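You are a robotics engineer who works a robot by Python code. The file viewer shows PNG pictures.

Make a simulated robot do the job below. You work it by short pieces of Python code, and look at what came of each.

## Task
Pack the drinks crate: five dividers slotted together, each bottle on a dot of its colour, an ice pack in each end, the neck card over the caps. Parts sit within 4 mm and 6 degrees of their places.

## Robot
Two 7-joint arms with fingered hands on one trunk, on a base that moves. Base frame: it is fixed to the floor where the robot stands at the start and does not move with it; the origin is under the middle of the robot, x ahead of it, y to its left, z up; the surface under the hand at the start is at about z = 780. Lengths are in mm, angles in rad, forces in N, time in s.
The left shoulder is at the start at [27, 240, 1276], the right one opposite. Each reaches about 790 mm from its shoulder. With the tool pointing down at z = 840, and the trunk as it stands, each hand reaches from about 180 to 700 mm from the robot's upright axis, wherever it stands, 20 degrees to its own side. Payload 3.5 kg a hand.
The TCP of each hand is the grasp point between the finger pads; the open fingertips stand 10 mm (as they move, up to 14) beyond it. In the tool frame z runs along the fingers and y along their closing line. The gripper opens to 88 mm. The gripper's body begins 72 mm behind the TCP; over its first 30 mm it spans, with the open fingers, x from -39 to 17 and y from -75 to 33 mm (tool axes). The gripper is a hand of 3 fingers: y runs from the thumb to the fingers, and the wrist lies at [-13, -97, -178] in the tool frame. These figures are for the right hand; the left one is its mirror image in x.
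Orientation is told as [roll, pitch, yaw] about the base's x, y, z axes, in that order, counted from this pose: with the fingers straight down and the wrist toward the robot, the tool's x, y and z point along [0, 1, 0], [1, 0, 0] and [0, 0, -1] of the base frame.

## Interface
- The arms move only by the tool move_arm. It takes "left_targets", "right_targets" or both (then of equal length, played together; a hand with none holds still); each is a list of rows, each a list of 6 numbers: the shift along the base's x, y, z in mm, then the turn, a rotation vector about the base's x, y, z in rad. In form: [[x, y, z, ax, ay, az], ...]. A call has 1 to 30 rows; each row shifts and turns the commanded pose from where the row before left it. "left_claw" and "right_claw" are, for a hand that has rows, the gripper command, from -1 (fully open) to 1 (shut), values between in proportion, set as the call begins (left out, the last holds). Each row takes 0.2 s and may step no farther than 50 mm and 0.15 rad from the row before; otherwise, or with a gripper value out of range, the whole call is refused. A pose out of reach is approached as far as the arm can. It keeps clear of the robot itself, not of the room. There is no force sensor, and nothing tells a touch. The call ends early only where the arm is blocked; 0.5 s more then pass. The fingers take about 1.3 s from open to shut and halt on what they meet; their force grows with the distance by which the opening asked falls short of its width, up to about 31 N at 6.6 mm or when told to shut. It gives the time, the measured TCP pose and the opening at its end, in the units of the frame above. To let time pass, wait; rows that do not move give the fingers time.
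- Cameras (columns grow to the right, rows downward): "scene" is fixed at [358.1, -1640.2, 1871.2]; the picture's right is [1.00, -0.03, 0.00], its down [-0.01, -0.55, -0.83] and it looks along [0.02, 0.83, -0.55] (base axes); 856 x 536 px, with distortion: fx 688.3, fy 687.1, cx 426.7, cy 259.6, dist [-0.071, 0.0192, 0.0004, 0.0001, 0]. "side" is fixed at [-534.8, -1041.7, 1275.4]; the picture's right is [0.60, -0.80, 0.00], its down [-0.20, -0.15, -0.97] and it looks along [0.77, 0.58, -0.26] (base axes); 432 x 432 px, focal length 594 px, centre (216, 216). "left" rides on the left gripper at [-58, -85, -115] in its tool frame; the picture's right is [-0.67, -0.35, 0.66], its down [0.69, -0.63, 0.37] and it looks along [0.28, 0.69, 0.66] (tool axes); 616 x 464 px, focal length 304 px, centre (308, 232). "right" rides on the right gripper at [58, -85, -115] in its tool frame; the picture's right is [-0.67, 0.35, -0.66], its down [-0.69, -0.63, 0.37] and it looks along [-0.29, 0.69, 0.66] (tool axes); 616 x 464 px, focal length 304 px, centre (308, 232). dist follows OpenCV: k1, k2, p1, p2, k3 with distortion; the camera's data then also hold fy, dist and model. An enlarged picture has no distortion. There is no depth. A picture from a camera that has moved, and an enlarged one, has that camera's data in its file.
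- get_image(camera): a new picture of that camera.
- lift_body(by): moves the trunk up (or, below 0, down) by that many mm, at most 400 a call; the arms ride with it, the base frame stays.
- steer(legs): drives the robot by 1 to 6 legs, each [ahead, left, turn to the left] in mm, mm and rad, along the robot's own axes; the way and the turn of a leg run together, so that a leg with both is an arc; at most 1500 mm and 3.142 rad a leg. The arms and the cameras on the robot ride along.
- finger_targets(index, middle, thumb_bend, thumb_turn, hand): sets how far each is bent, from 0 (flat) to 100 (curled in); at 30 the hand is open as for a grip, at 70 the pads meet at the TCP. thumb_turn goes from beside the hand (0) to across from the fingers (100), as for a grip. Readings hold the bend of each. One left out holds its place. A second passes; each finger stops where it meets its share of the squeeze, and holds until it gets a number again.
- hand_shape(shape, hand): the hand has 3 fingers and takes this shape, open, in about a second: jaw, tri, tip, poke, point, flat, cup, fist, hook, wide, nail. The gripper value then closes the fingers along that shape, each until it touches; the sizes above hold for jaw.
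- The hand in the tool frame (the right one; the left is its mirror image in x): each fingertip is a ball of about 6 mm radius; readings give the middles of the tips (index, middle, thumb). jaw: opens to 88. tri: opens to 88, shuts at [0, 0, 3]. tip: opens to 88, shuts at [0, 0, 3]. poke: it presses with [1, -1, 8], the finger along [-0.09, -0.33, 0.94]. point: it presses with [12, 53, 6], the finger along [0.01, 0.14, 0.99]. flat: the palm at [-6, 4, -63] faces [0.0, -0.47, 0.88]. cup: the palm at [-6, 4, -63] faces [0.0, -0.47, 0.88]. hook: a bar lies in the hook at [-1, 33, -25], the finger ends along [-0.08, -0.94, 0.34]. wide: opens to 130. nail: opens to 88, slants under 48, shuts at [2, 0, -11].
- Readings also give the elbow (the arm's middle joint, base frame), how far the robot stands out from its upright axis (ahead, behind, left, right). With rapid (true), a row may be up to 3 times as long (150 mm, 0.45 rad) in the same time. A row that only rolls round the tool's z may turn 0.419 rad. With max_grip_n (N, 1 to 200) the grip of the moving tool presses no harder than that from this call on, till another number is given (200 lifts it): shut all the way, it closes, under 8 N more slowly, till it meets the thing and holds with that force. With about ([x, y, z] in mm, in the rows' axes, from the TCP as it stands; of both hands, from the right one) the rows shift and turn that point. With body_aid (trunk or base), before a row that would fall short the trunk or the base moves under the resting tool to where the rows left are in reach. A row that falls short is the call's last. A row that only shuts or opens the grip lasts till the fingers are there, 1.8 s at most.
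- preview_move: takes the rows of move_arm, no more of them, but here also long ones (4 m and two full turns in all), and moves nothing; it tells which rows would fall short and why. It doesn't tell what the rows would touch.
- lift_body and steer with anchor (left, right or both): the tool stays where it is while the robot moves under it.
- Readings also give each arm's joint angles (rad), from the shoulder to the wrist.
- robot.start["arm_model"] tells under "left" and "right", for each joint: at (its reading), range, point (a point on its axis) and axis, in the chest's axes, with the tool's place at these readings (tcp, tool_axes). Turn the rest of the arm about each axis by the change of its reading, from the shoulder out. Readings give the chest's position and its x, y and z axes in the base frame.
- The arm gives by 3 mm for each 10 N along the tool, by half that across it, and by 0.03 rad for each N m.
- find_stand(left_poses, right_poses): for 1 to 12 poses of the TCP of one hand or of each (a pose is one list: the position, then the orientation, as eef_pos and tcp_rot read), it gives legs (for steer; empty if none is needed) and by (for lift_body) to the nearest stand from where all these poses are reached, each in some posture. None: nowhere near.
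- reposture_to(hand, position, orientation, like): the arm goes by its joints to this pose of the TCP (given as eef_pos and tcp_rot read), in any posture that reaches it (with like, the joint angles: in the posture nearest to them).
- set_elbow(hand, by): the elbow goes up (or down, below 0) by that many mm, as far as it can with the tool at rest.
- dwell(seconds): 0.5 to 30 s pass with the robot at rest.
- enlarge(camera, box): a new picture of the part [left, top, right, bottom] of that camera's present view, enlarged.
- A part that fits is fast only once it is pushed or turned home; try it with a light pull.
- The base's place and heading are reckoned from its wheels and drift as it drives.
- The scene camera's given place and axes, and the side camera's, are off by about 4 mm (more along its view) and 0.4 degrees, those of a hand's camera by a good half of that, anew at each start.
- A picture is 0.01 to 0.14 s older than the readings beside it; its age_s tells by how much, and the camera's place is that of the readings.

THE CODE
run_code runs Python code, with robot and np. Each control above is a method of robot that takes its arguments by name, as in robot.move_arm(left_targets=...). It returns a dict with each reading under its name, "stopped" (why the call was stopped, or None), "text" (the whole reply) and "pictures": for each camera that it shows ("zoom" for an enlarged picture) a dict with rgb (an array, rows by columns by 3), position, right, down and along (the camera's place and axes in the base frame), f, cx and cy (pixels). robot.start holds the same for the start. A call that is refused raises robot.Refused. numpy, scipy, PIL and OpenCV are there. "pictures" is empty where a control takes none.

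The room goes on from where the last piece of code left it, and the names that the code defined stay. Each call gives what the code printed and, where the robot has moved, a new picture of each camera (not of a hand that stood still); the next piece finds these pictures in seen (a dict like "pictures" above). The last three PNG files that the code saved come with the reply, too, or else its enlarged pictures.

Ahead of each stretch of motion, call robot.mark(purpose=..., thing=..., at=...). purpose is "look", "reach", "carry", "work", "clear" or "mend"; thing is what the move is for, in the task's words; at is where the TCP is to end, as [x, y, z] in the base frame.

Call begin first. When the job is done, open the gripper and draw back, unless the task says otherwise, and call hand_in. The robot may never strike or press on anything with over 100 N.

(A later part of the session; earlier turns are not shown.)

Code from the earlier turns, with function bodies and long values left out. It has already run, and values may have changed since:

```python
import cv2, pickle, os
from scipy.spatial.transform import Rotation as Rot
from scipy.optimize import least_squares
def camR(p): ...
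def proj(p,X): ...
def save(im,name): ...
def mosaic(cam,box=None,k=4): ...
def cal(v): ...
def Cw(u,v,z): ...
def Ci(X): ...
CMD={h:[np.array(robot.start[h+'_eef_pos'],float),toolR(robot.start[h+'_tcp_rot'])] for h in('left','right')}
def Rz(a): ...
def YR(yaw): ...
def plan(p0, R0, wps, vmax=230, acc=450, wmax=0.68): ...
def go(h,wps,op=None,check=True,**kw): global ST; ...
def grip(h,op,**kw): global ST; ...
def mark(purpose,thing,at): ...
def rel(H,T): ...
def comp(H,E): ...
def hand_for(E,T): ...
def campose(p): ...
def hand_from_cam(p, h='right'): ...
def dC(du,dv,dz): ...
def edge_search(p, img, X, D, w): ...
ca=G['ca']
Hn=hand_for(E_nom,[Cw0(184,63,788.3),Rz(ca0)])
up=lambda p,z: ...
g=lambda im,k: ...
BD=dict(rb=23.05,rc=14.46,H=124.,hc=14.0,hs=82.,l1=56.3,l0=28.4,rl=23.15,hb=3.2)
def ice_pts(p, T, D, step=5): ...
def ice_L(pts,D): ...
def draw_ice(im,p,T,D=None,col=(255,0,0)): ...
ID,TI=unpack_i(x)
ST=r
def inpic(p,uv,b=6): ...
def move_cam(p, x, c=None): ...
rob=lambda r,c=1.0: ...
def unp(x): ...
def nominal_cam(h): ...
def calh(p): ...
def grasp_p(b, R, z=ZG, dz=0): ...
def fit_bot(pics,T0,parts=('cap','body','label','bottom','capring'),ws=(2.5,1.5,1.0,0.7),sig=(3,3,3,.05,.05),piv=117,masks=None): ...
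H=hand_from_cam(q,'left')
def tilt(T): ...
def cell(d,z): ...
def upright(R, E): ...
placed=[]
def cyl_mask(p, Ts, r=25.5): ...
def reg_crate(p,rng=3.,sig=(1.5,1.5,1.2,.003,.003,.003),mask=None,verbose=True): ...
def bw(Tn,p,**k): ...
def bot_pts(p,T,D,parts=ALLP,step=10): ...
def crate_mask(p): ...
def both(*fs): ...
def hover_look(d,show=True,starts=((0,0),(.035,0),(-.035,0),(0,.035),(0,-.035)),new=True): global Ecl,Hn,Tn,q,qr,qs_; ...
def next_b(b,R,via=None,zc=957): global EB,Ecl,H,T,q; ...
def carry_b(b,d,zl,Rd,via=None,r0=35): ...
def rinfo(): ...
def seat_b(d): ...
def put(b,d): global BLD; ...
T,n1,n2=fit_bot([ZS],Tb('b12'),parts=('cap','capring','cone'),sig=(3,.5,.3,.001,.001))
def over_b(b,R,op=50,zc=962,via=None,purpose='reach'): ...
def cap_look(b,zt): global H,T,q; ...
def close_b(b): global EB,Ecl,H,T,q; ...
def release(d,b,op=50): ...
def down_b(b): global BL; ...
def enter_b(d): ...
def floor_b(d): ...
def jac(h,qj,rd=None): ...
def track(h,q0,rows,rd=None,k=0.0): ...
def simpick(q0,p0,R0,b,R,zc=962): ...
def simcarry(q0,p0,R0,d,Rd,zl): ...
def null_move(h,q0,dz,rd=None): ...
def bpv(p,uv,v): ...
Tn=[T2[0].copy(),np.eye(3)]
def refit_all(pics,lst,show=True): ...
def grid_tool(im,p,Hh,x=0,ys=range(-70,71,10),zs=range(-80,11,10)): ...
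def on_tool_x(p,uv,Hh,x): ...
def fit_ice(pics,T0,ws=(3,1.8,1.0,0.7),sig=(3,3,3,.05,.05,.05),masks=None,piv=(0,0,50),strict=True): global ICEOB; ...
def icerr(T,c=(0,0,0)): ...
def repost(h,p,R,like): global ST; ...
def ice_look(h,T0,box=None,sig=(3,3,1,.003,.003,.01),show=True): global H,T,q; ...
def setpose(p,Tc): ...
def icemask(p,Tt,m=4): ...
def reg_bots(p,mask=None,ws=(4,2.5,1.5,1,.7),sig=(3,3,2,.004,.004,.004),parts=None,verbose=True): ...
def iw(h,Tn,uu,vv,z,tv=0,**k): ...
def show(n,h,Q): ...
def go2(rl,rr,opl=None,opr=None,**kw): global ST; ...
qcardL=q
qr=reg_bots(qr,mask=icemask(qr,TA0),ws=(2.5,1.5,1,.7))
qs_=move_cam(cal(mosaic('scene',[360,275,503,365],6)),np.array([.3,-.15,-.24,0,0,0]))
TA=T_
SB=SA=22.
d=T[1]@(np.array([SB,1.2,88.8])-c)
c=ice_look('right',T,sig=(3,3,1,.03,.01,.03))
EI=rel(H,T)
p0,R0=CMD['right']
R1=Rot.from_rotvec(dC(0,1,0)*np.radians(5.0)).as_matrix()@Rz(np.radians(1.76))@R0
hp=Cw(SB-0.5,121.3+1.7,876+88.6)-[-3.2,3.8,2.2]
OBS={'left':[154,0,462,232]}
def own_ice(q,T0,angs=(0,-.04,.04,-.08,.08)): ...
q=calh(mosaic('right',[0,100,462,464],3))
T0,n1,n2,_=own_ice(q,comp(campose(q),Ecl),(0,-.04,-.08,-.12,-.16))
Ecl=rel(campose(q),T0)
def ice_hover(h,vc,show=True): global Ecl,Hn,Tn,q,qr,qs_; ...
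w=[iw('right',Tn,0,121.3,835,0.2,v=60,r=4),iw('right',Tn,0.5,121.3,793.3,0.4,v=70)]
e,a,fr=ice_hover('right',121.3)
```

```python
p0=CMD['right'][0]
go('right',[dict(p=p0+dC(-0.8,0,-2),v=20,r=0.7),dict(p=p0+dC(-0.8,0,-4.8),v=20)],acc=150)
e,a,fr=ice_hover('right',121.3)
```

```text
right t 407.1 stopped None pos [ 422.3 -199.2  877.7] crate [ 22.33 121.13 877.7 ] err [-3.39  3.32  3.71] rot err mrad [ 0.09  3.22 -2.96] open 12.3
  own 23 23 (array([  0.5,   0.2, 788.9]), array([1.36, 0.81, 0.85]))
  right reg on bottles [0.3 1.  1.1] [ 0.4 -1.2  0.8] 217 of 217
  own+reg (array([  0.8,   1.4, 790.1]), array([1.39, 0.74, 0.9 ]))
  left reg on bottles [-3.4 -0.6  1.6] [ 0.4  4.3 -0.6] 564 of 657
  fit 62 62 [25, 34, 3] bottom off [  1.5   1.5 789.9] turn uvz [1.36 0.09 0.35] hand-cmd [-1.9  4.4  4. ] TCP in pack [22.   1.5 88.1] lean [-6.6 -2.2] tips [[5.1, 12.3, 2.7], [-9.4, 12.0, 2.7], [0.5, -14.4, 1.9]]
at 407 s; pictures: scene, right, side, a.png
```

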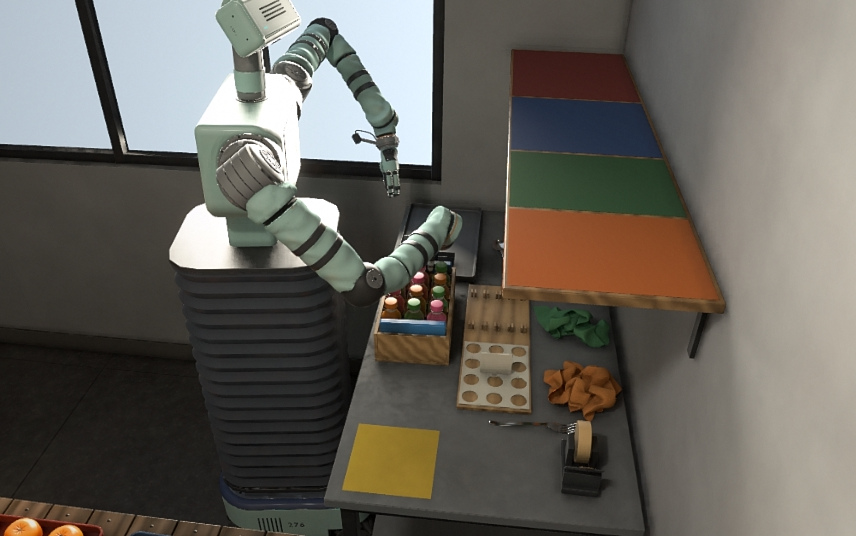

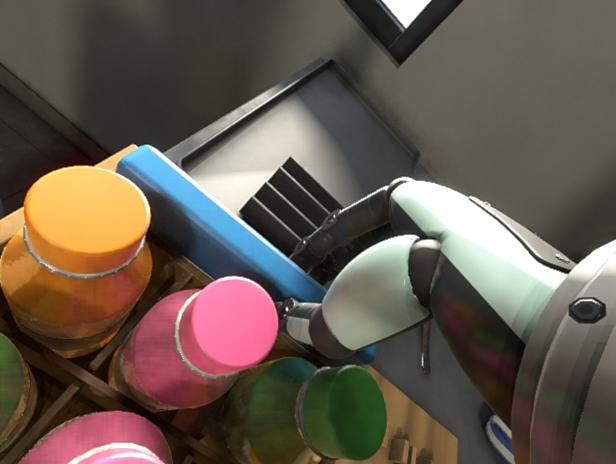

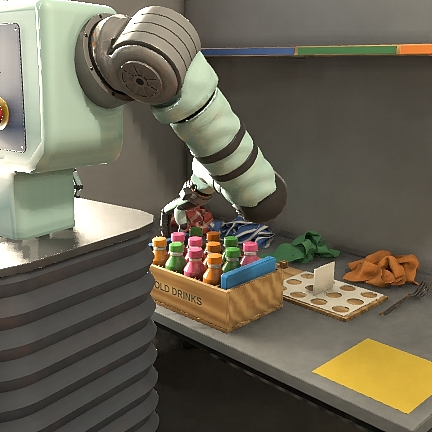

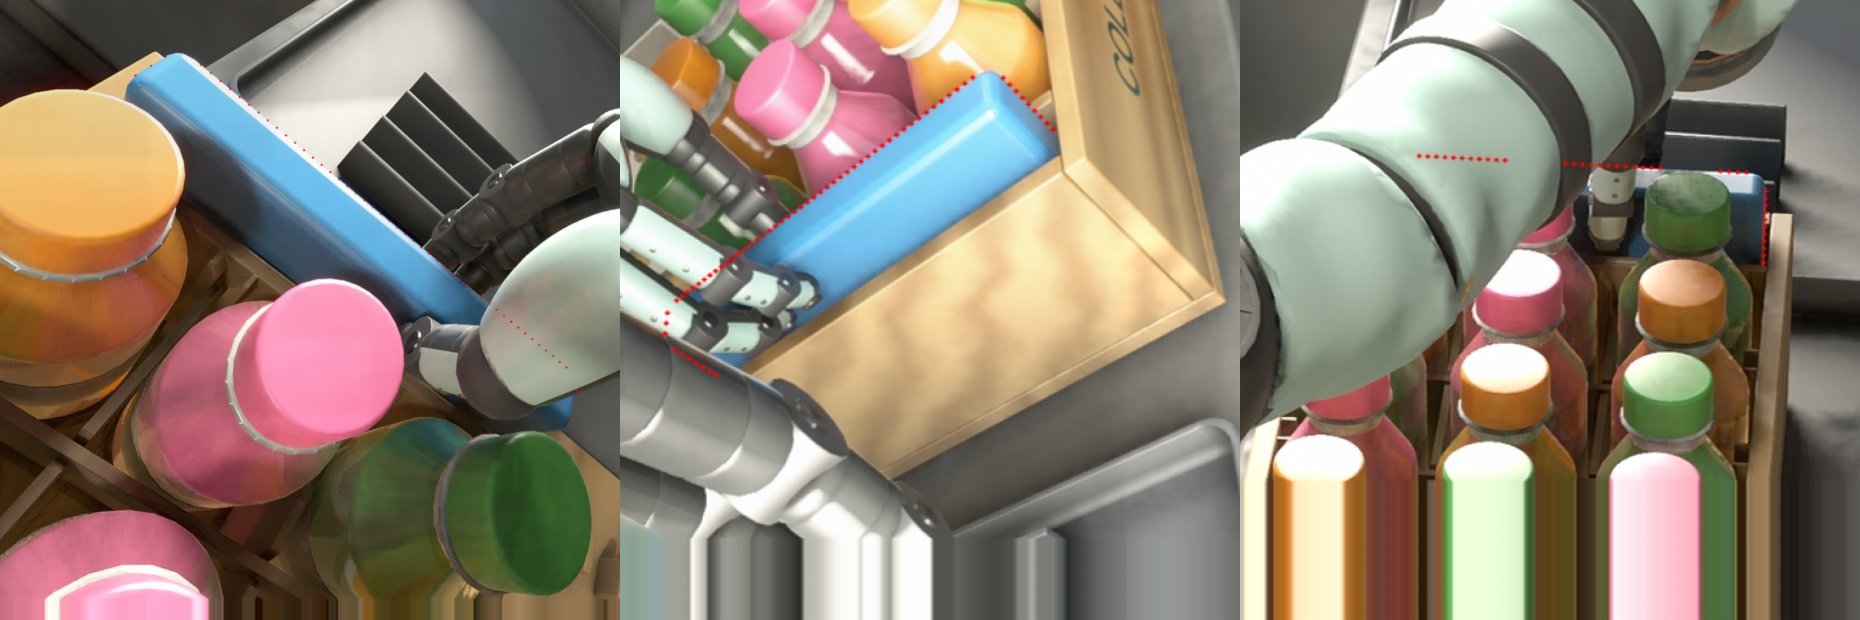

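```python
print(BD)
pc=move_cam(cal(mosaic('scene',[440,335,583,425],6)),np.array([.3,-.15,-.24,0,0,0]))
pd=cal(mosaic('side',[270,245,396,335],6))
KD=dict(hu=75.6,hv=102.6,t=2.5,r=17.5,pu=53.,pv=53.,tl=38.,tt=1.6,th=58.)
TK=[np.array([558.6,-506,791.8]),Rz(-0.139)]
def card_spec(p,T,D,step=10):
    c=T[1].T@(p['position']-T[0]); S=[]
    for i in(-1,0,1):
        for j in(-1.5,-.5,.5,1.5):
            w=c[:2]-[i*D['pu'],j*D['pv']]
            for a in np.radians(np.arange(0,360,step)):
                n=np.array([np.cos(a),np.sin(a)]); f=(w-n*D['r'])@n; s=f/c[2]
                if f>0: S.append((0,i,j,a,0))
                elif abs(s)*D['t']<12: S.append((0,i,j,a,1))
    for k,(ax,sg) in enumerate(((0,-1),(0,1),(1,-1),(1,1))):
        h=(D['hu'],D['hv']); low=int(sg*c[ax]>h[ax])
        for t in np.linspace(-.95,.95,24): S.append((1,ax,sg,t,low))
    sv=np.sign(c[1])
    for t in np.linspace(-.9,.9,14):
        S.append((2,0,-sv,t,0))
        for su in(-1,1): S.append((3,su,(-sv if su*c[0]>D['tl'] else sv),t,0))
    return S
def card_L(S,D):
    L=np.zeros((len(S),3)); Dd=L.copy()
    for n,(k,a,b,t,low) in enumerate(S):
        if k==0: L[n]=[a*D['pu']+D['r']*np.cos(t),b*D['pv']+D['r']*np.sin(t),-low*D['t']]; Dd[n]=[-np.sin(t),np.cos(t),0]
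        elif k==1:
            h=(D['hu'],D['hv']); L[n,a]=b*h[a]; L[n,1-a]=t*h[1-a]; L[n,2]=-low*D['t']; Dd[n,1-a]=1
        elif k==2: L[n]=[t*D['tl'],b*D['tt'],D['th']]; Dd[n]=[1,0,0]
        else: L[n]=[a*D['tl'],b*D['tt'],(t+1)/2*D['th']]; Dd[n]=[0,0,1]
    return L,Dd
def tab_hid(p,T,D,L,S):
    c=T[1].T@(p['position']-T[0]); t=-L[:,1]/(c[1]-L[:,1]); Y=L+(c-L)*t[:,None]
    return (t>0)&(t<1)&(np.abs(Y[:,0])<D['tl']+3)&(Y[:,2]<D['th']+3)&np.array([s[0]<2 for s in S])
def draw_card(im,p,T,D=None,mask=None):
    D=D or KD; S=card_spec(p,T,D); L,_=card_L(S,D); X=T[0]+L@T[1].T; ok=~tab_hid(p,T,D,L,S)&((X-p['position'])@camR(p)[2]>20)
    if mask is not None: ok&=~mask(X)
    for u in proj(p,X[ok]):
        if np.abs(u).max()<5000: cv2.circle(im,(int(u[0]*16),int(u[1]*16)),18,(255,0,0),-1,cv2.LINE_AA,4)
    return im
save(draw_card(g(pc['rgb'],1.0).copy(),pc,TK),'a.png'); save(draw_card(g(pd['rgb'],1.0).copy(),pd,TK),'b.png'); save(draw_card(g(qcardL['rgb'],1.2).copy(),qcardL,TK)[650:,:750],'c.png')
```

```text
{'rb': 23.05, 'rc': 14.46, 'H': 124.0, 'hc': 14.0, 'hs': 81.0, 'l1': 56.3, 'l0': 28.4, 'rl': 23.15, 'hb': 3.2, 'hn': 101.4, 'rn': 12.4}
at 407 s; pictures: a.png, b.png, c.png
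```

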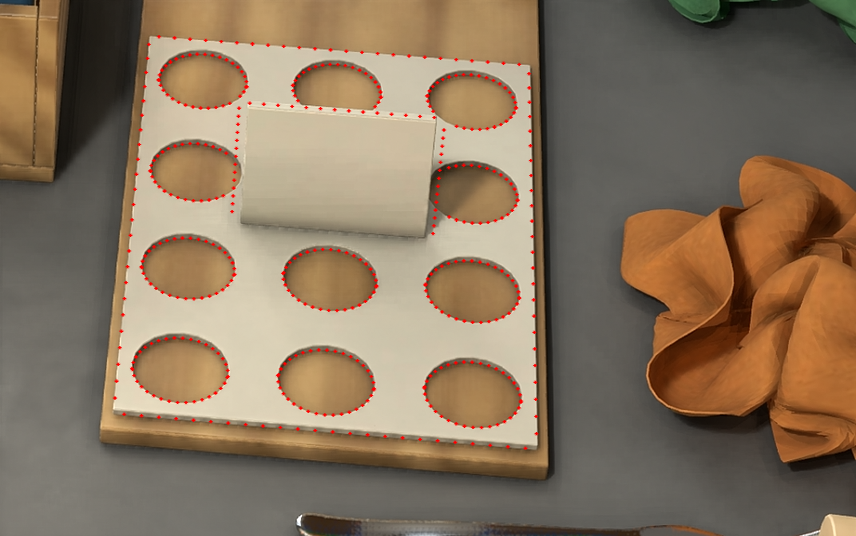

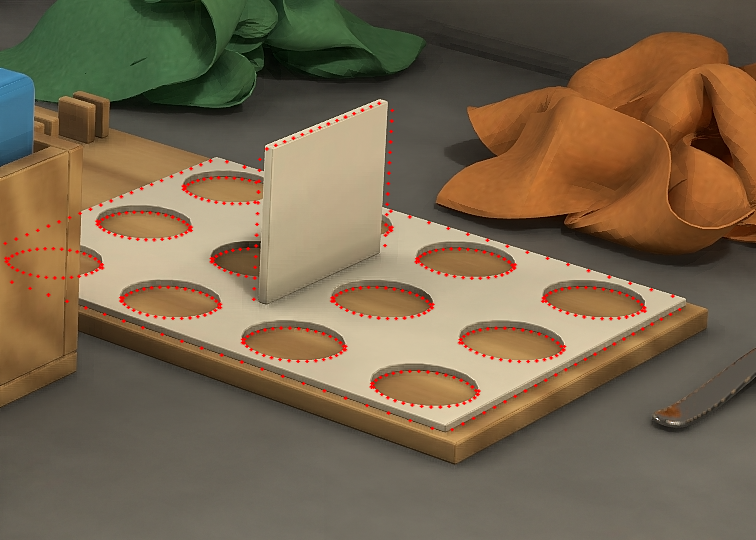

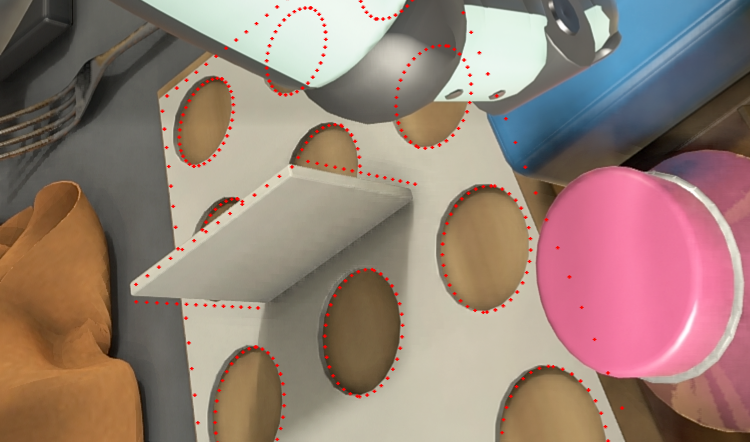

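```python
def fit_card(pics,T0,ws=(3,1.8,1.0,0.7),sig=(3,3,3,.05,.05,.05),masks=None,piv=(0,0,48),free=(),camsh=False):
    imgs=[cv2.GaussianBlur(p['rgb'].astype(np.float32),(0,0),0.8) for p in pics]; nf=len(free); nc=3*(len(pics)-1) if camsh else 0; x=np.zeros(6+nf+nc)
    sg=np.r_[sig,[2.]*nf,[1.5]*nc]
    def TT(x,i=0):
        Rr=Rot.from_rotvec(x[3:6]).as_matrix(); c=T0[0]+T0[1]@np.array(piv,float); sh=x[6+nf+3*(i-1):6+nf+3*i] if camsh and i>0 else 0
        return [c+Rr@(T0[0]-c)+x[:3]+sh,Rr@T0[1]]
    def DD(x):
        D=dict(KD)
        for k,v in zip(free,x[6:6+nf]): D[k]=KD[k]+v
        return D
    for w in ws:
        ob=[]; D=DD(x)
        for i,(p,img) in enumerate(zip(pics,imgs)):
            T=TT(x,i); S=card_spec(p,T,D); L,Dd=card_L(S,D); X=T[0]+L@T[1].T; mm=np.linalg.norm(T[0]-p['position'])/p['f']
            vis=~tab_hid(p,T,D,L,S)&((X-p['position'])@camR(p)[2]>20)&inpic(p,proj(p,X),12)
            if masks and masks[i] is not None: vis&=~masks[i](X)
            S=[s for s,k in zip(S,vis) if k]; uv,n,ok=edge_search(p,img,X[vis],(Dd@T[1].T)[vis],max(2.,w/mm))
            S=[s for s,k in zip(S,ok) if k]; ob.append((p,S,card_L(S,D)[0],uv[ok],n[ok],mm))
        def res(x):
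            out=[]
            for i,(p,S,L,uv,n,mm) in enumerate(ob):
                T=TT(x,i); L=card_L(S,DD(x))[0] if nf else L; out.append(((proj(p,T[0]+L@T[1].T)-uv)*n).sum(1)*mm/0.2)
            return np.concatenate(out)
        x=least_squares(lambda x:np.r_[0.5*rob(res(x),max(1,w)),x/sg],x,x_scale=np.r_[1,1,1,.01,.01,.01,[1]*(nf+nc)]).x
    r=res(x); return TT(x),int((np.abs(r)<1.5).sum()),len(r),DD(x),x[6+nf:].round(1)
KD['tl']=35.; KD['t']=2.2
bots=[t for n,t in placed]
def boxmask(p):
    def f(X):
        t=np.linspace(0,1,200)[None,:,None]**2*0.5; c=p['position']; Y=Ci((X[:,None]+(c-X)[:,None]*t).reshape(-1,3)).reshape(len(X),-1,3)
        return ((np.abs(Y[...,0])<90)&(np.abs(Y[...,1])<146)&(Y[...,2]<893)).any(1)
    return f
handL=lambda X: proj(qcardL,X)[:,1]<790
T_,n1,n2,D_,sh=fit_card([pc,pd,qcardL],TK,ws=(2,1.4,1,.7,.5),sig=(3,3,1,.002,.002,.02),masks=[None,boxmask(pd),both(both(boxmask(qcardL),cyl_mask(qcardL,bots)),handL)],free=('hu','hv','t','r','pu','pv','tl','tt','th'),camsh=True)
print(T_[0].round(1),icerr(T_),Rot.from_matrix(T_[1]).as_rotvec(),n1,n2,{k:round(float(v),2) for k,v in D_.items()},sh)
off=np.array([(Rz(-ca)@(t[0]-cell(n,0)))[:2] for n,t in placed]); pos=np.array([Ci(cell(n,0))[:2] for n,t in placed])
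from scipy.optimize import minimize
f=lambda x:np.linalg.norm(off-x[:2]-x[2]/100*np.c_[-pos[:,1],pos[:,0]],axis=1)
s=minimize(lambda x:f(x).max(),np.zeros(3),method='Nelder-Mead'); print(s.x,s.fun,dict(zip([n for n,t in placed],f(s.x).round(1))))
save(draw_card(g(pc['rgb'],1.0).copy(),pc,T_,D_),'a.png')
```

```text
[ 558.7 -506.3  791.9] (array([ 192.9, -168.3,  791.9]), array([-0.03, -0.11, -1.47])) [-0.   -0.   -0.14] 885 1121 {'hu': 75.86, 'hv': 102.8, 't': 2.43, 'r': 17.51, 'pu': 52.97, 'pv': 53.01, 'tl': 34.88, 'tt': 1.7, 'th': 59.01} [-0.2  0.4  0.4  0.2 -0.2  0.4]
[-0.21 -0.03  0.16] 1.8241704492178124 {'d32': np.float64(0.7), 'd31': np.float64(0.6), 'd30': np.float64(0.6), 'd22': np.float64(0.7), 'd21': np.float64(0.4), 'd12': np.float64(0.8), 'd20': np.float64(1.8), 'd11': np.float64(0.7), 'd10': np.float64(1.5), 'd02': np.float64(1.5), 'd01': np.float64(1.8), 'd00': np.float64(0.4)}
at 407 s; pictures: a.png
```

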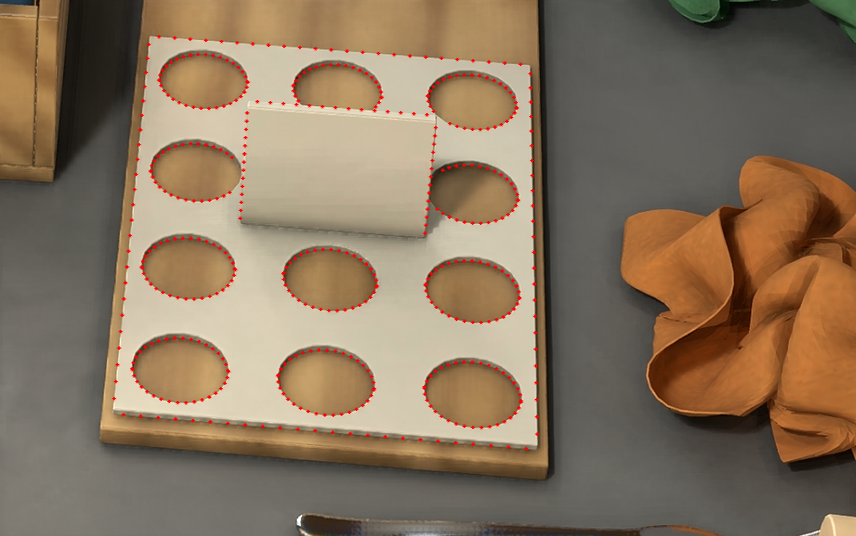

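```python
KD=D_; TK=[T_[0],Rz(-0.1402)]
RC=YR(-0.1402+np.pi/2); gpK=TK[0]+[0,0,KD['th']-11]; BR=np.array([-2.5,4.,2.])
p0,R0=CMD['right']; hv=gpK+[0,0,34]-BR+TK[1]@[0,1,0]
wps=[dict(p=p0+dC(1,0,40),v=70,r=8),dict(p=up(p0+dC(1,0,0),962),v=150,r=22),dict(p=up(hv,955),R=RC,r=45),dict(p=hv,v=100)]
print(robot.preview_move(right_targets=plan(p0,R0,wps+[dict(p=hv-[0,0,36])]))['text'])
mark('clear','ice pack',p0+[0,0,80]); grip('right',30)
mark('reach','neck card',gpK); go('right',wps,acc=400); print(ST['right_joint angles'],ST['right_elbow'])
def card_look(T0,sig=(3,3,1,.003,.003,.01),ws=(4,2.5,1.5,1,.7)):
    global q,H,T
    q=calh(mosaic('right',[0,100,386,464],3)); H=hand_from_cam(q,'right')
    T,n1,n2,_,_=fit_card([q],T0,sig=sig,ws=ws,masks=[both(boxmask(q),handmask(q))])
    c=rel(T,H); print('  TCP in card',c[0].round(1),'turn',np.degrees(Rot.from_matrix(T[1].T@H[1]@YR(np.pi/2).T).as_rotvec()).round(2),n1,n2,'card moved',(T[0]-T0[0]).round(1),'hand-cmd',(H[0]-CMD['right'][0]).round(1))
    save(draw_card(g(q['rgb'],1.2).copy(),q,T),'b.png'); return c[0]
HP=np.array([[616,150],[400,172],[335,195],[285,235],[290,275],[250,318],[255,355],[330,378],[400,345],[440,310],[470,340],[505,380],[510,464],[616,464]],np.float32)
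def handmask(p):
    def f(X):
        Y=(X-p['position'])@camR(p).T; uv=Y[:,:2]/Y[:,2:]*304+[308,232]
        return np.array([cv2.pointPolygonTest(HP,(float(a),float(b)),False)>=0 for a,b in uv],bool)
    return f
c=card_look(TK)
```

```text
every row is in reach
right fingertips at the last pose, as now bent (base frame): [[555.0, -494.0, 836.0], [568.0, -496.0, 836.0], [556.0, -520.0, 837.0]]
right t 408.4 stopped None pos [ 422.5 -201.3  875.8] crate [ 22.77 119.07 875.8 ] err [-3.19  1.22  1.81] rot err mrad [ 1.41  6.09 -3.01] open 30.1
  tips [[4.3, 19.7, 2.9], [-9.6, 21.1, 3.3], [-0.6, -21.6, 1.4]]
right t 412.4 stopped None pos [ 558.2 -504.4  875.1] crate [ 192.24 -166.52  875.1 ] err [-3.12  4.87  3.14] rot err mrad [-0.43 11.17 -2.61] open 29.7
[0.728, 0.627, -0.492, 0.935, 1.944, -1.555, -0.939] [276.1, -626.7, 1107.8]
  TCP in card [-0.2  3.8 81.8] turn [-0.33  0.68 -0.24] 227 332 card moved [-0.1 -0.3  1.9] hand-cmd [-2.7  6.3  3.7]
at 412 s; pictures: scene, right, side, b.png
```

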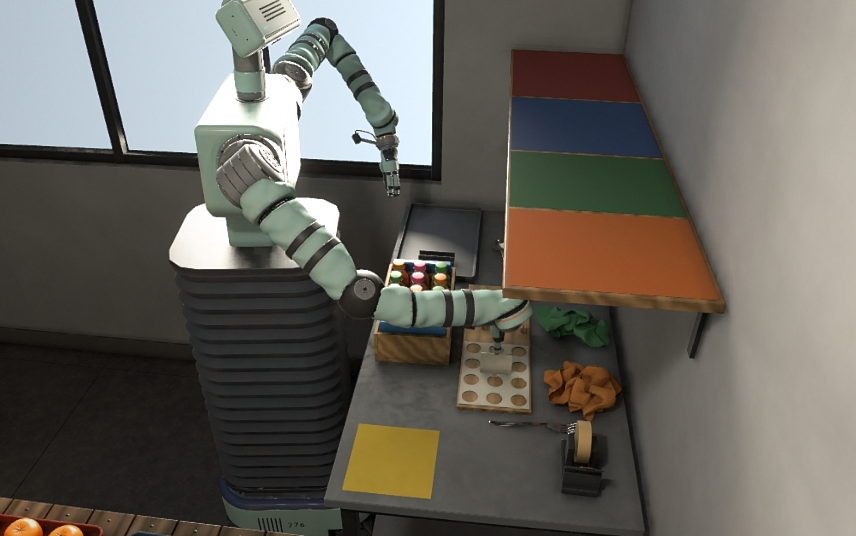

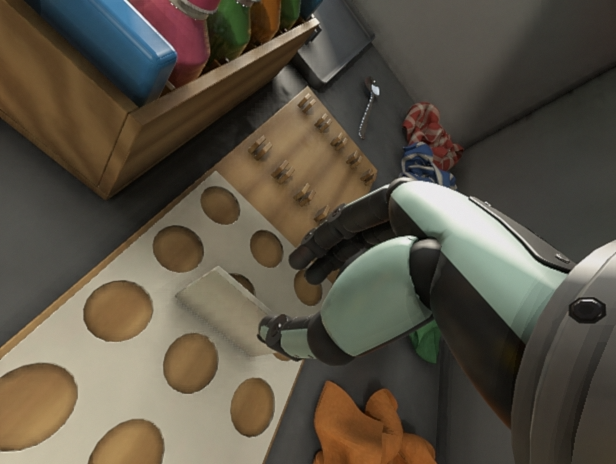

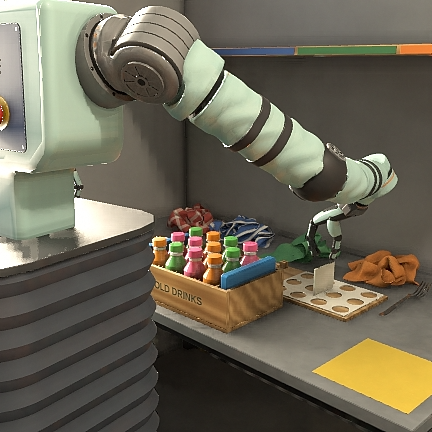

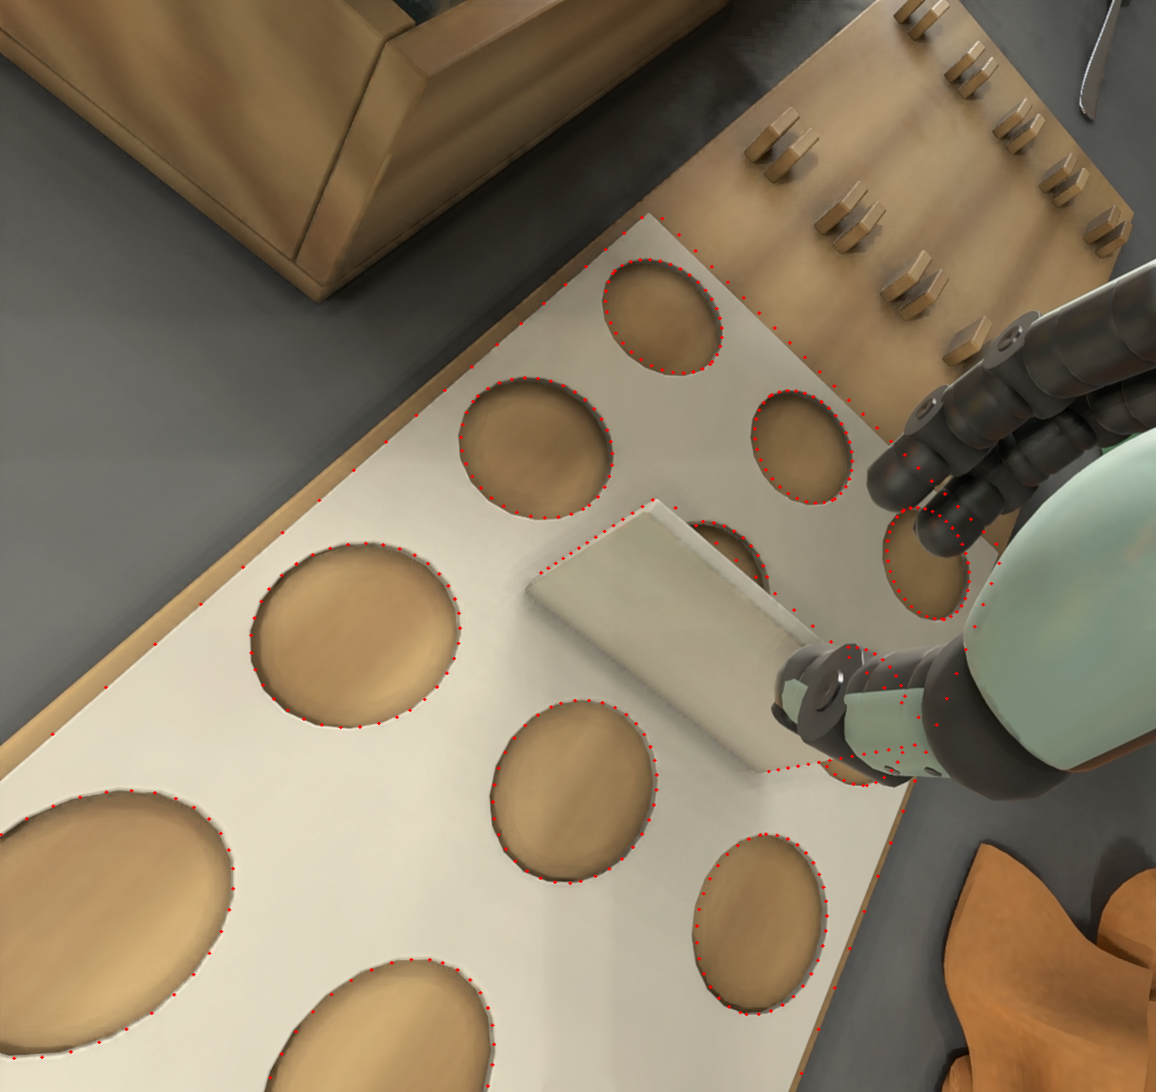

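```python
_cs=card_spec
def card_spec(p,T,D,step=10): return [s[:4]+(0,) for s in _cs(p,T,D,step)]
T_,n1,n2,D_,_=fit_card([q],TK,ws=(3,2,1.4,1,.7,.5),sig=(3,3,2,.01,.01,.02),masks=[both(boxmask(q),handmask(q))],free=('hu','hv','r','tl','tt','th'))
print(T_[0].round(1),icerr(T_),n1,n2,{k:round(float(v),2) for k,v in D_.items()})
KD=D_; c=card_look(TK,sig=(3,3,2,.01,.01,.02))
```

```text
[ 558.5 -506.5  791.8] (array([ 192.8, -168.6,  791.8]), array([ 0.02, -0.08, -1.36])) 326 333 {'hu': 75.85, 'hv': 102.84, 't': 2.43, 'r': 17.42, 'pu': 52.97, 'pv': 53.01, 'tl': 34.71, 'tt': 1.9, 'th': 58.84}
  TCP in card [-0.2  3.6 83.8] turn [-0.19  0.63 -0.24] 325 333 card moved [-0.2 -0.3 -0.2] hand-cmd [-2.7  6.3  3.7]
at 412 s; pictures: b.png
```

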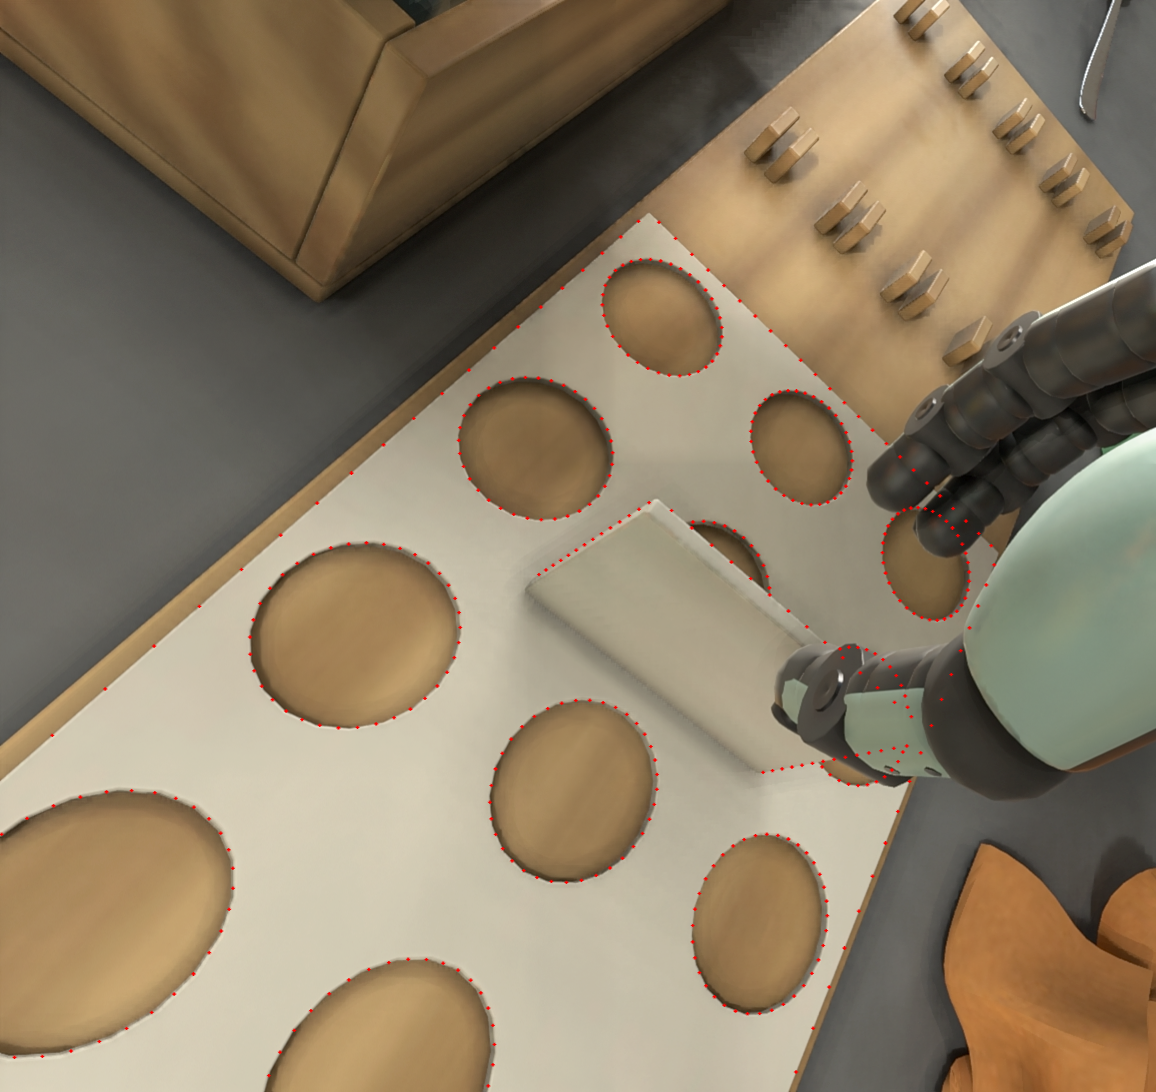

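```python
d=T[1]@(np.array([0,1.0,47.5])-c); p0,R0=CMD['right']; R1=Rot.from_rotvec(T[1]@np.radians([0.19,-0.63,0.24])).as_matrix()@R0
go('right',[dict(p=p0+[d[0],d[1],-12],R=R1,v=60,r=5),dict(p=p0+d,v=60)],acc=350,op=24)
c=card_look(T,sig=(3,3,2,.01,.01,.02),ws=(3,2,1.4,1,.7)); print(ST['right_fingertips'])
if abs(c[0])>4 or abs(c[1]-1.0)>3 or abs(c[2]-47.5)>2.5: raise RuntimeError('off')
grip('right',0,max_grip_n=12)
c=card_look(T,sig=(3,3,2,.03,.03,.03),ws=(3,2,1.4,1,.7)); print(icerr(T)); EK=rel(H,T); Ecl=rel(campose(q),T)
```

```text
right t 413.5 stopped None pos [ 559.  -508.8  837.5] crate [ 193.54 -170.8   837.5 ] err [-2.28  3.03  1.87] rot err mrad [-1.05  9.23 -3.79] open 24.0
  TCP in card [ 0.6  0.4 45.3] turn [-0.06 -0.07 -0.18] 295 298 card moved [ 0.1 -1.4  0.7] hand-cmd [-2.   4.2  2.2]
[[4.7, 18.1, 3.0], [-8.4, 18.0, 4.0], [-0.9, -18.3, 2.2]]
right t 415.2 stopped None pos [ 559.1 -509.   837.7] crate [ 193.66 -170.99  837.7 ] err [-2.18  2.83  2.07] rot err mrad [-3.03  9.5  -3.8 ] open 1.3
  tips [[4.7, 7.0, 4.3], [-9.0, 5.8, 3.1], [-0.3, -8.7, 2.5]]
  TCP in card [ 0.7  1.2 45.4] turn [-0.16 -0.12 -0.43] 298 298 card moved [-0.2 -1.1  0.1] hand-cmd [-2.   3.9  2.4]
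(array([ 193. , -171.1,  792.6]), array([-0.01,  0.01, -1.14]))
at 415 s; pictures: scene, right, side, b.png
```

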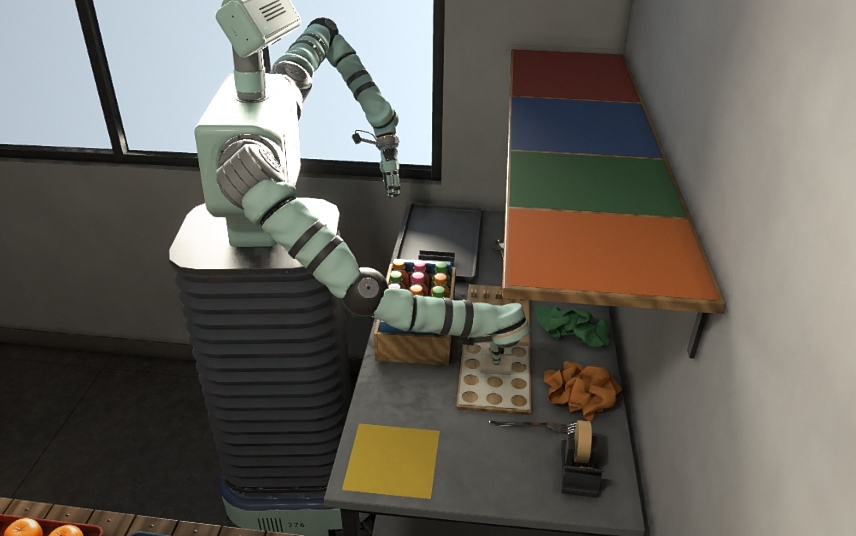

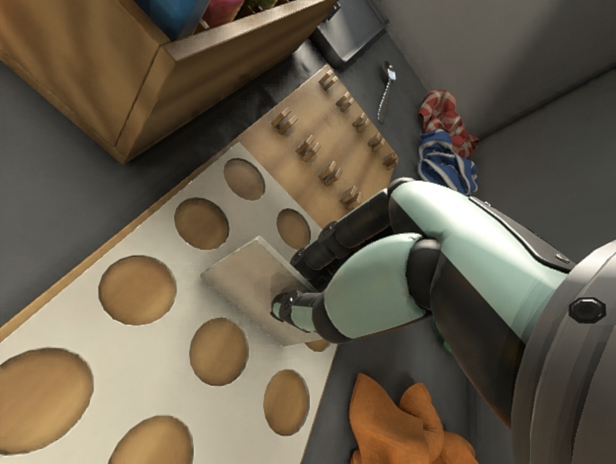

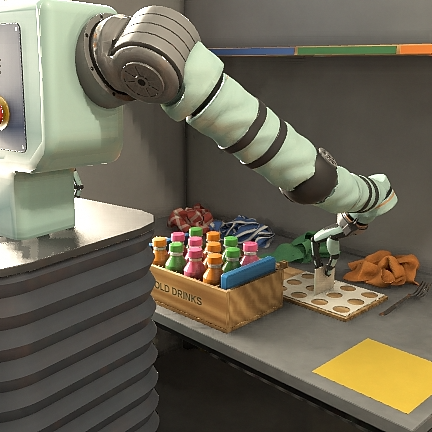

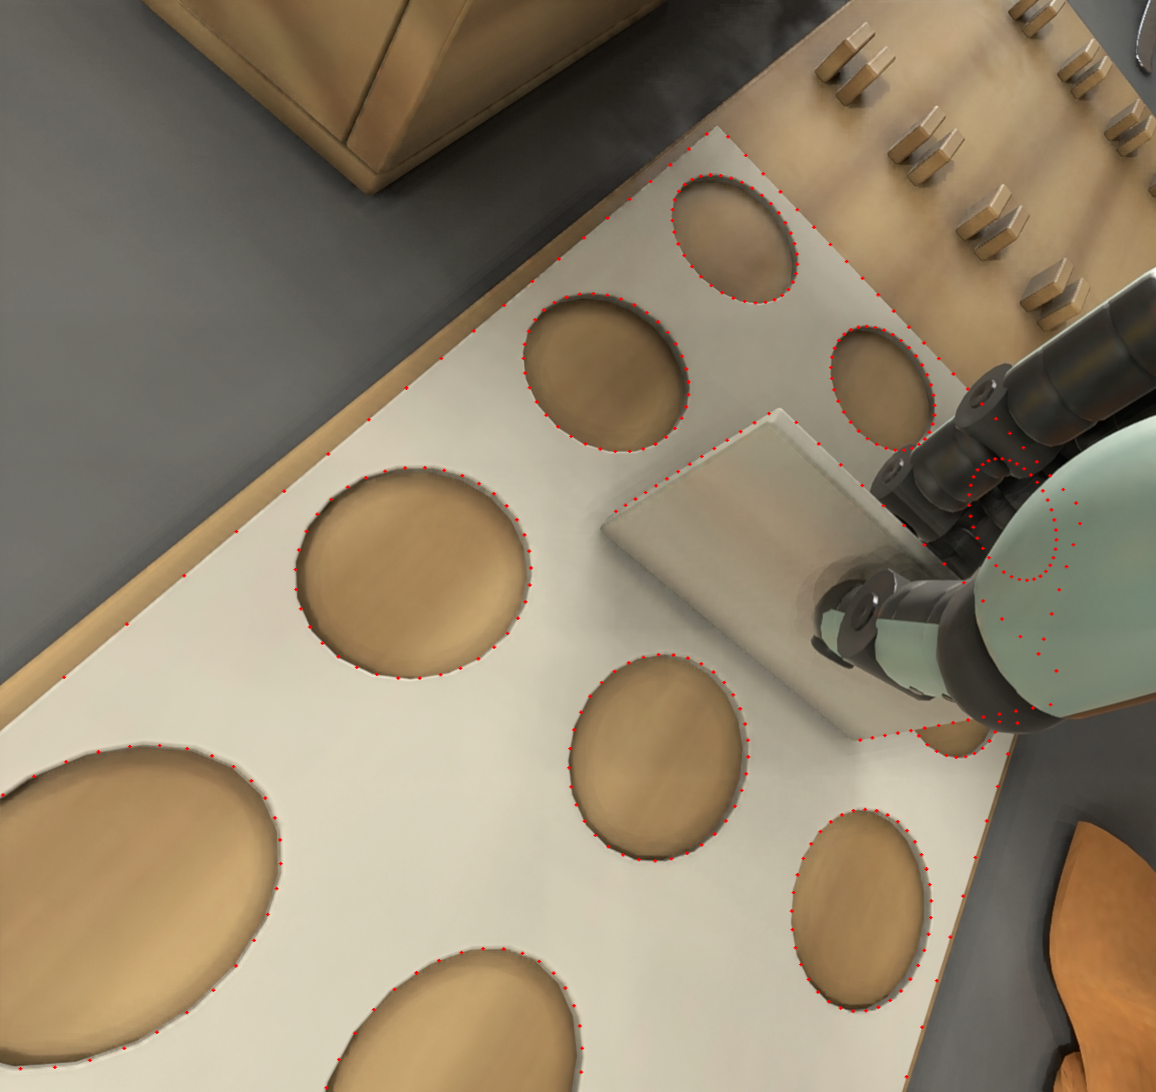

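```python
qk=q; TB0=[Cw(1.5,122.3,789.3),Rz(ca)]
ql=calh(mosaic('left',[200,0,400,200],4)); ql=reg_bots(ql,mask=both(icemask(ql,TB0),icemask(ql,TA)))
qd=cal(mosaic('side',[140,220,290,340],5)); qd0=qd; qd=reg_bots(qd,mask=both(icemask(qd,TB0),icemask(qd,TA)),ws=(2.5,1.5,1,.7),sig=(2,2,2,.0005,.0005,.0005))
qs_=move_cam(cal(mosaic('scene',[360,235,503,345],6)),np.array([.3,-.15,-.24,0,0,0]))
T_,n1,n2,nn=fit_ice([ql,qs_],TB0,ws=(2.5,1.5,1,.7),sig=(2,2,.3,.003,.003,.02),masks=[both(cyl_mask(p,bots,23.5),crate_mask(p)) for p in [ql,qs_]]); print('pack B',icerr(T_,(0,121.3,0)),n1,n2); TB=T_
_cm=crate_mask
def crate_mask(p): return both(_cm(p),both(icemask(p,TA,1.5),icemask(p,TB,1.5)))
o=refit_all([ql,qd],placed); crate_mask=_cm
save(draw_ice(g(ql['rgb'],1.2).copy(),ql,TB),'a.png'); save(g(qd['rgb'],1.1),'b.png')
```

```text
left reg on bottles [-3.  -1.6  0.6] [0.8 3.4 0.1] 630 of 672
  side reg on bottles [ 2.2  1.4 -0.5] [-0.2  0.2 -0.3] 647 of 712
pack B (array([  1.6,  -1. , 789.7]), array([ 0.01, -0.01,  0.3 ])) 54 57
d32 [ -0.9  -0.1 789.3] 103 113 was [-0.8 -0.2]
d31 [ -0.2   0.5 789.3] 99 110 was [-0.2  0.6]
d30 [ -0.1  -0.8 789.3] 100 128 was [-0.1 -0.7]
d22 [ -0.5   0.6 789.3] 92 102 was [-0.5  0.6]
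d21 [  0.    0.3 789.3] 99 105 was [-0.1  0.4]
d12 [  0.5   0.1 789.4] 95 104 was [ 0.5 -0. ]
d20 [  1.1   1.  789.3] 114 134 was [1.1 1.2]
d11 [ -0.8   0.6 789.3] 93 101 was [-0.7  0.5]
d10 [ -1.7   0.1 789.3] 112 136 was [-1.7  0.1]
d02 [ -1.4  -1.1 789.4] 102 125 was [-1.3 -1.2]
d01 [ -1.7  -1.  789.3] 106 123 was [-1.8 -1.2]
d00 [ -0.7  -0.3 789.3] 113 139 was [-0.7 -0.3]
at 415 s; pictures: a.png, b.png
```

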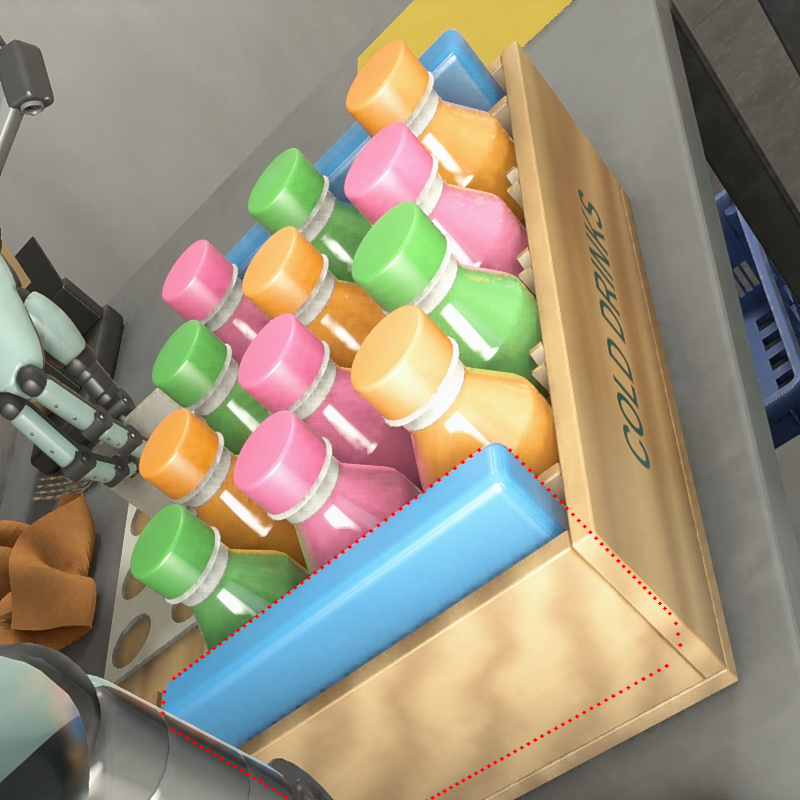

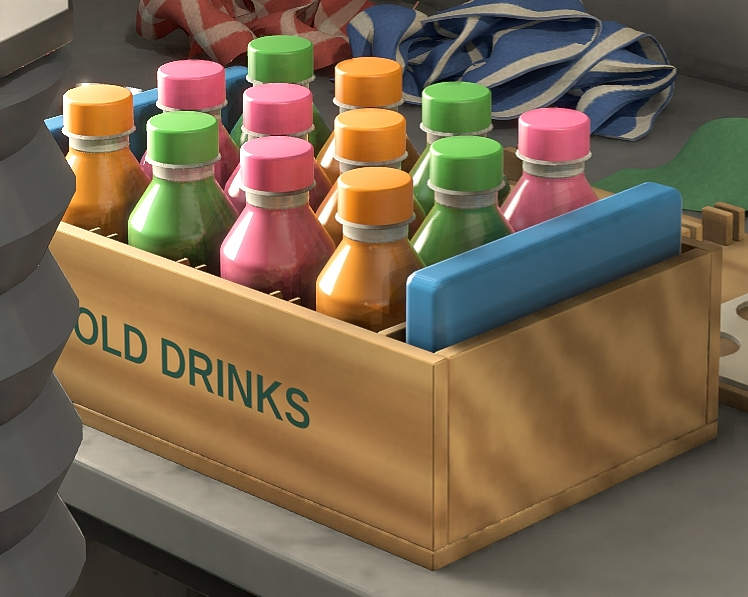

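```python
placed[:]=[(n,[0.5*(t[0]+t0[0])*[1,1,0]+[0,0,789.3],np.eye(3)]) for (n,t),(n0,t0) in zip(o,placed)]; bots=[t for n,t in placed]
SIDE=campose(qd); LEFTX=rel(campose(calh(mosaic('left',[200,0,400,200],1))),campose(ql))
KT=np.array([-0.2,0.0]); KY=0.002
p0,R0=CMD['right']; Ec=rel([H[0],R0],T)
hp,R1=hand_for(Ec,[Cw(*KT,928),Rz(ca+KY)]); hp=hp-[-2.7,4.5,2.2]
mark('carry','neck card',Cw(0,1,929))
go('right',[dict(p=p0+[0,0,15],v=60,r=6),dict(p=up(p0,988),r=25,v=170),dict(p=up(hp,988),R=R1,r=14),dict(p=hp,v=70)],acc=300,vmax=190); print(ST['right_joint angles'],ST['right_elbow'],ST['right_fingertips'])
q=calh(mosaic('right',[0,100,386,464],3)); T0=comp(campose(q),Ecl)
save(draw_card(g(q['rgb'],1.2).copy(),q,T0),'b.png')
```

```text
right t 418.7 stopped None pos [ 387.7 -317.5  973.9] crate [  1.48  -0.35 973.9 ] err [-1.87  2.79  2.65] rot err mrad [-1.69  7.4  -7.69] open 0.4
[0.585, 0.712, -0.717, 2.065, 1.602, -1.482, 0.061] [234.0, -654.3, 1090.1] [[4.1, 5.7, 2.8], [-7.9, 6.7, 3.0], [0.5, -4.5, 2.1]]
at 419 s; pictures: scene, right, side, b.png
```

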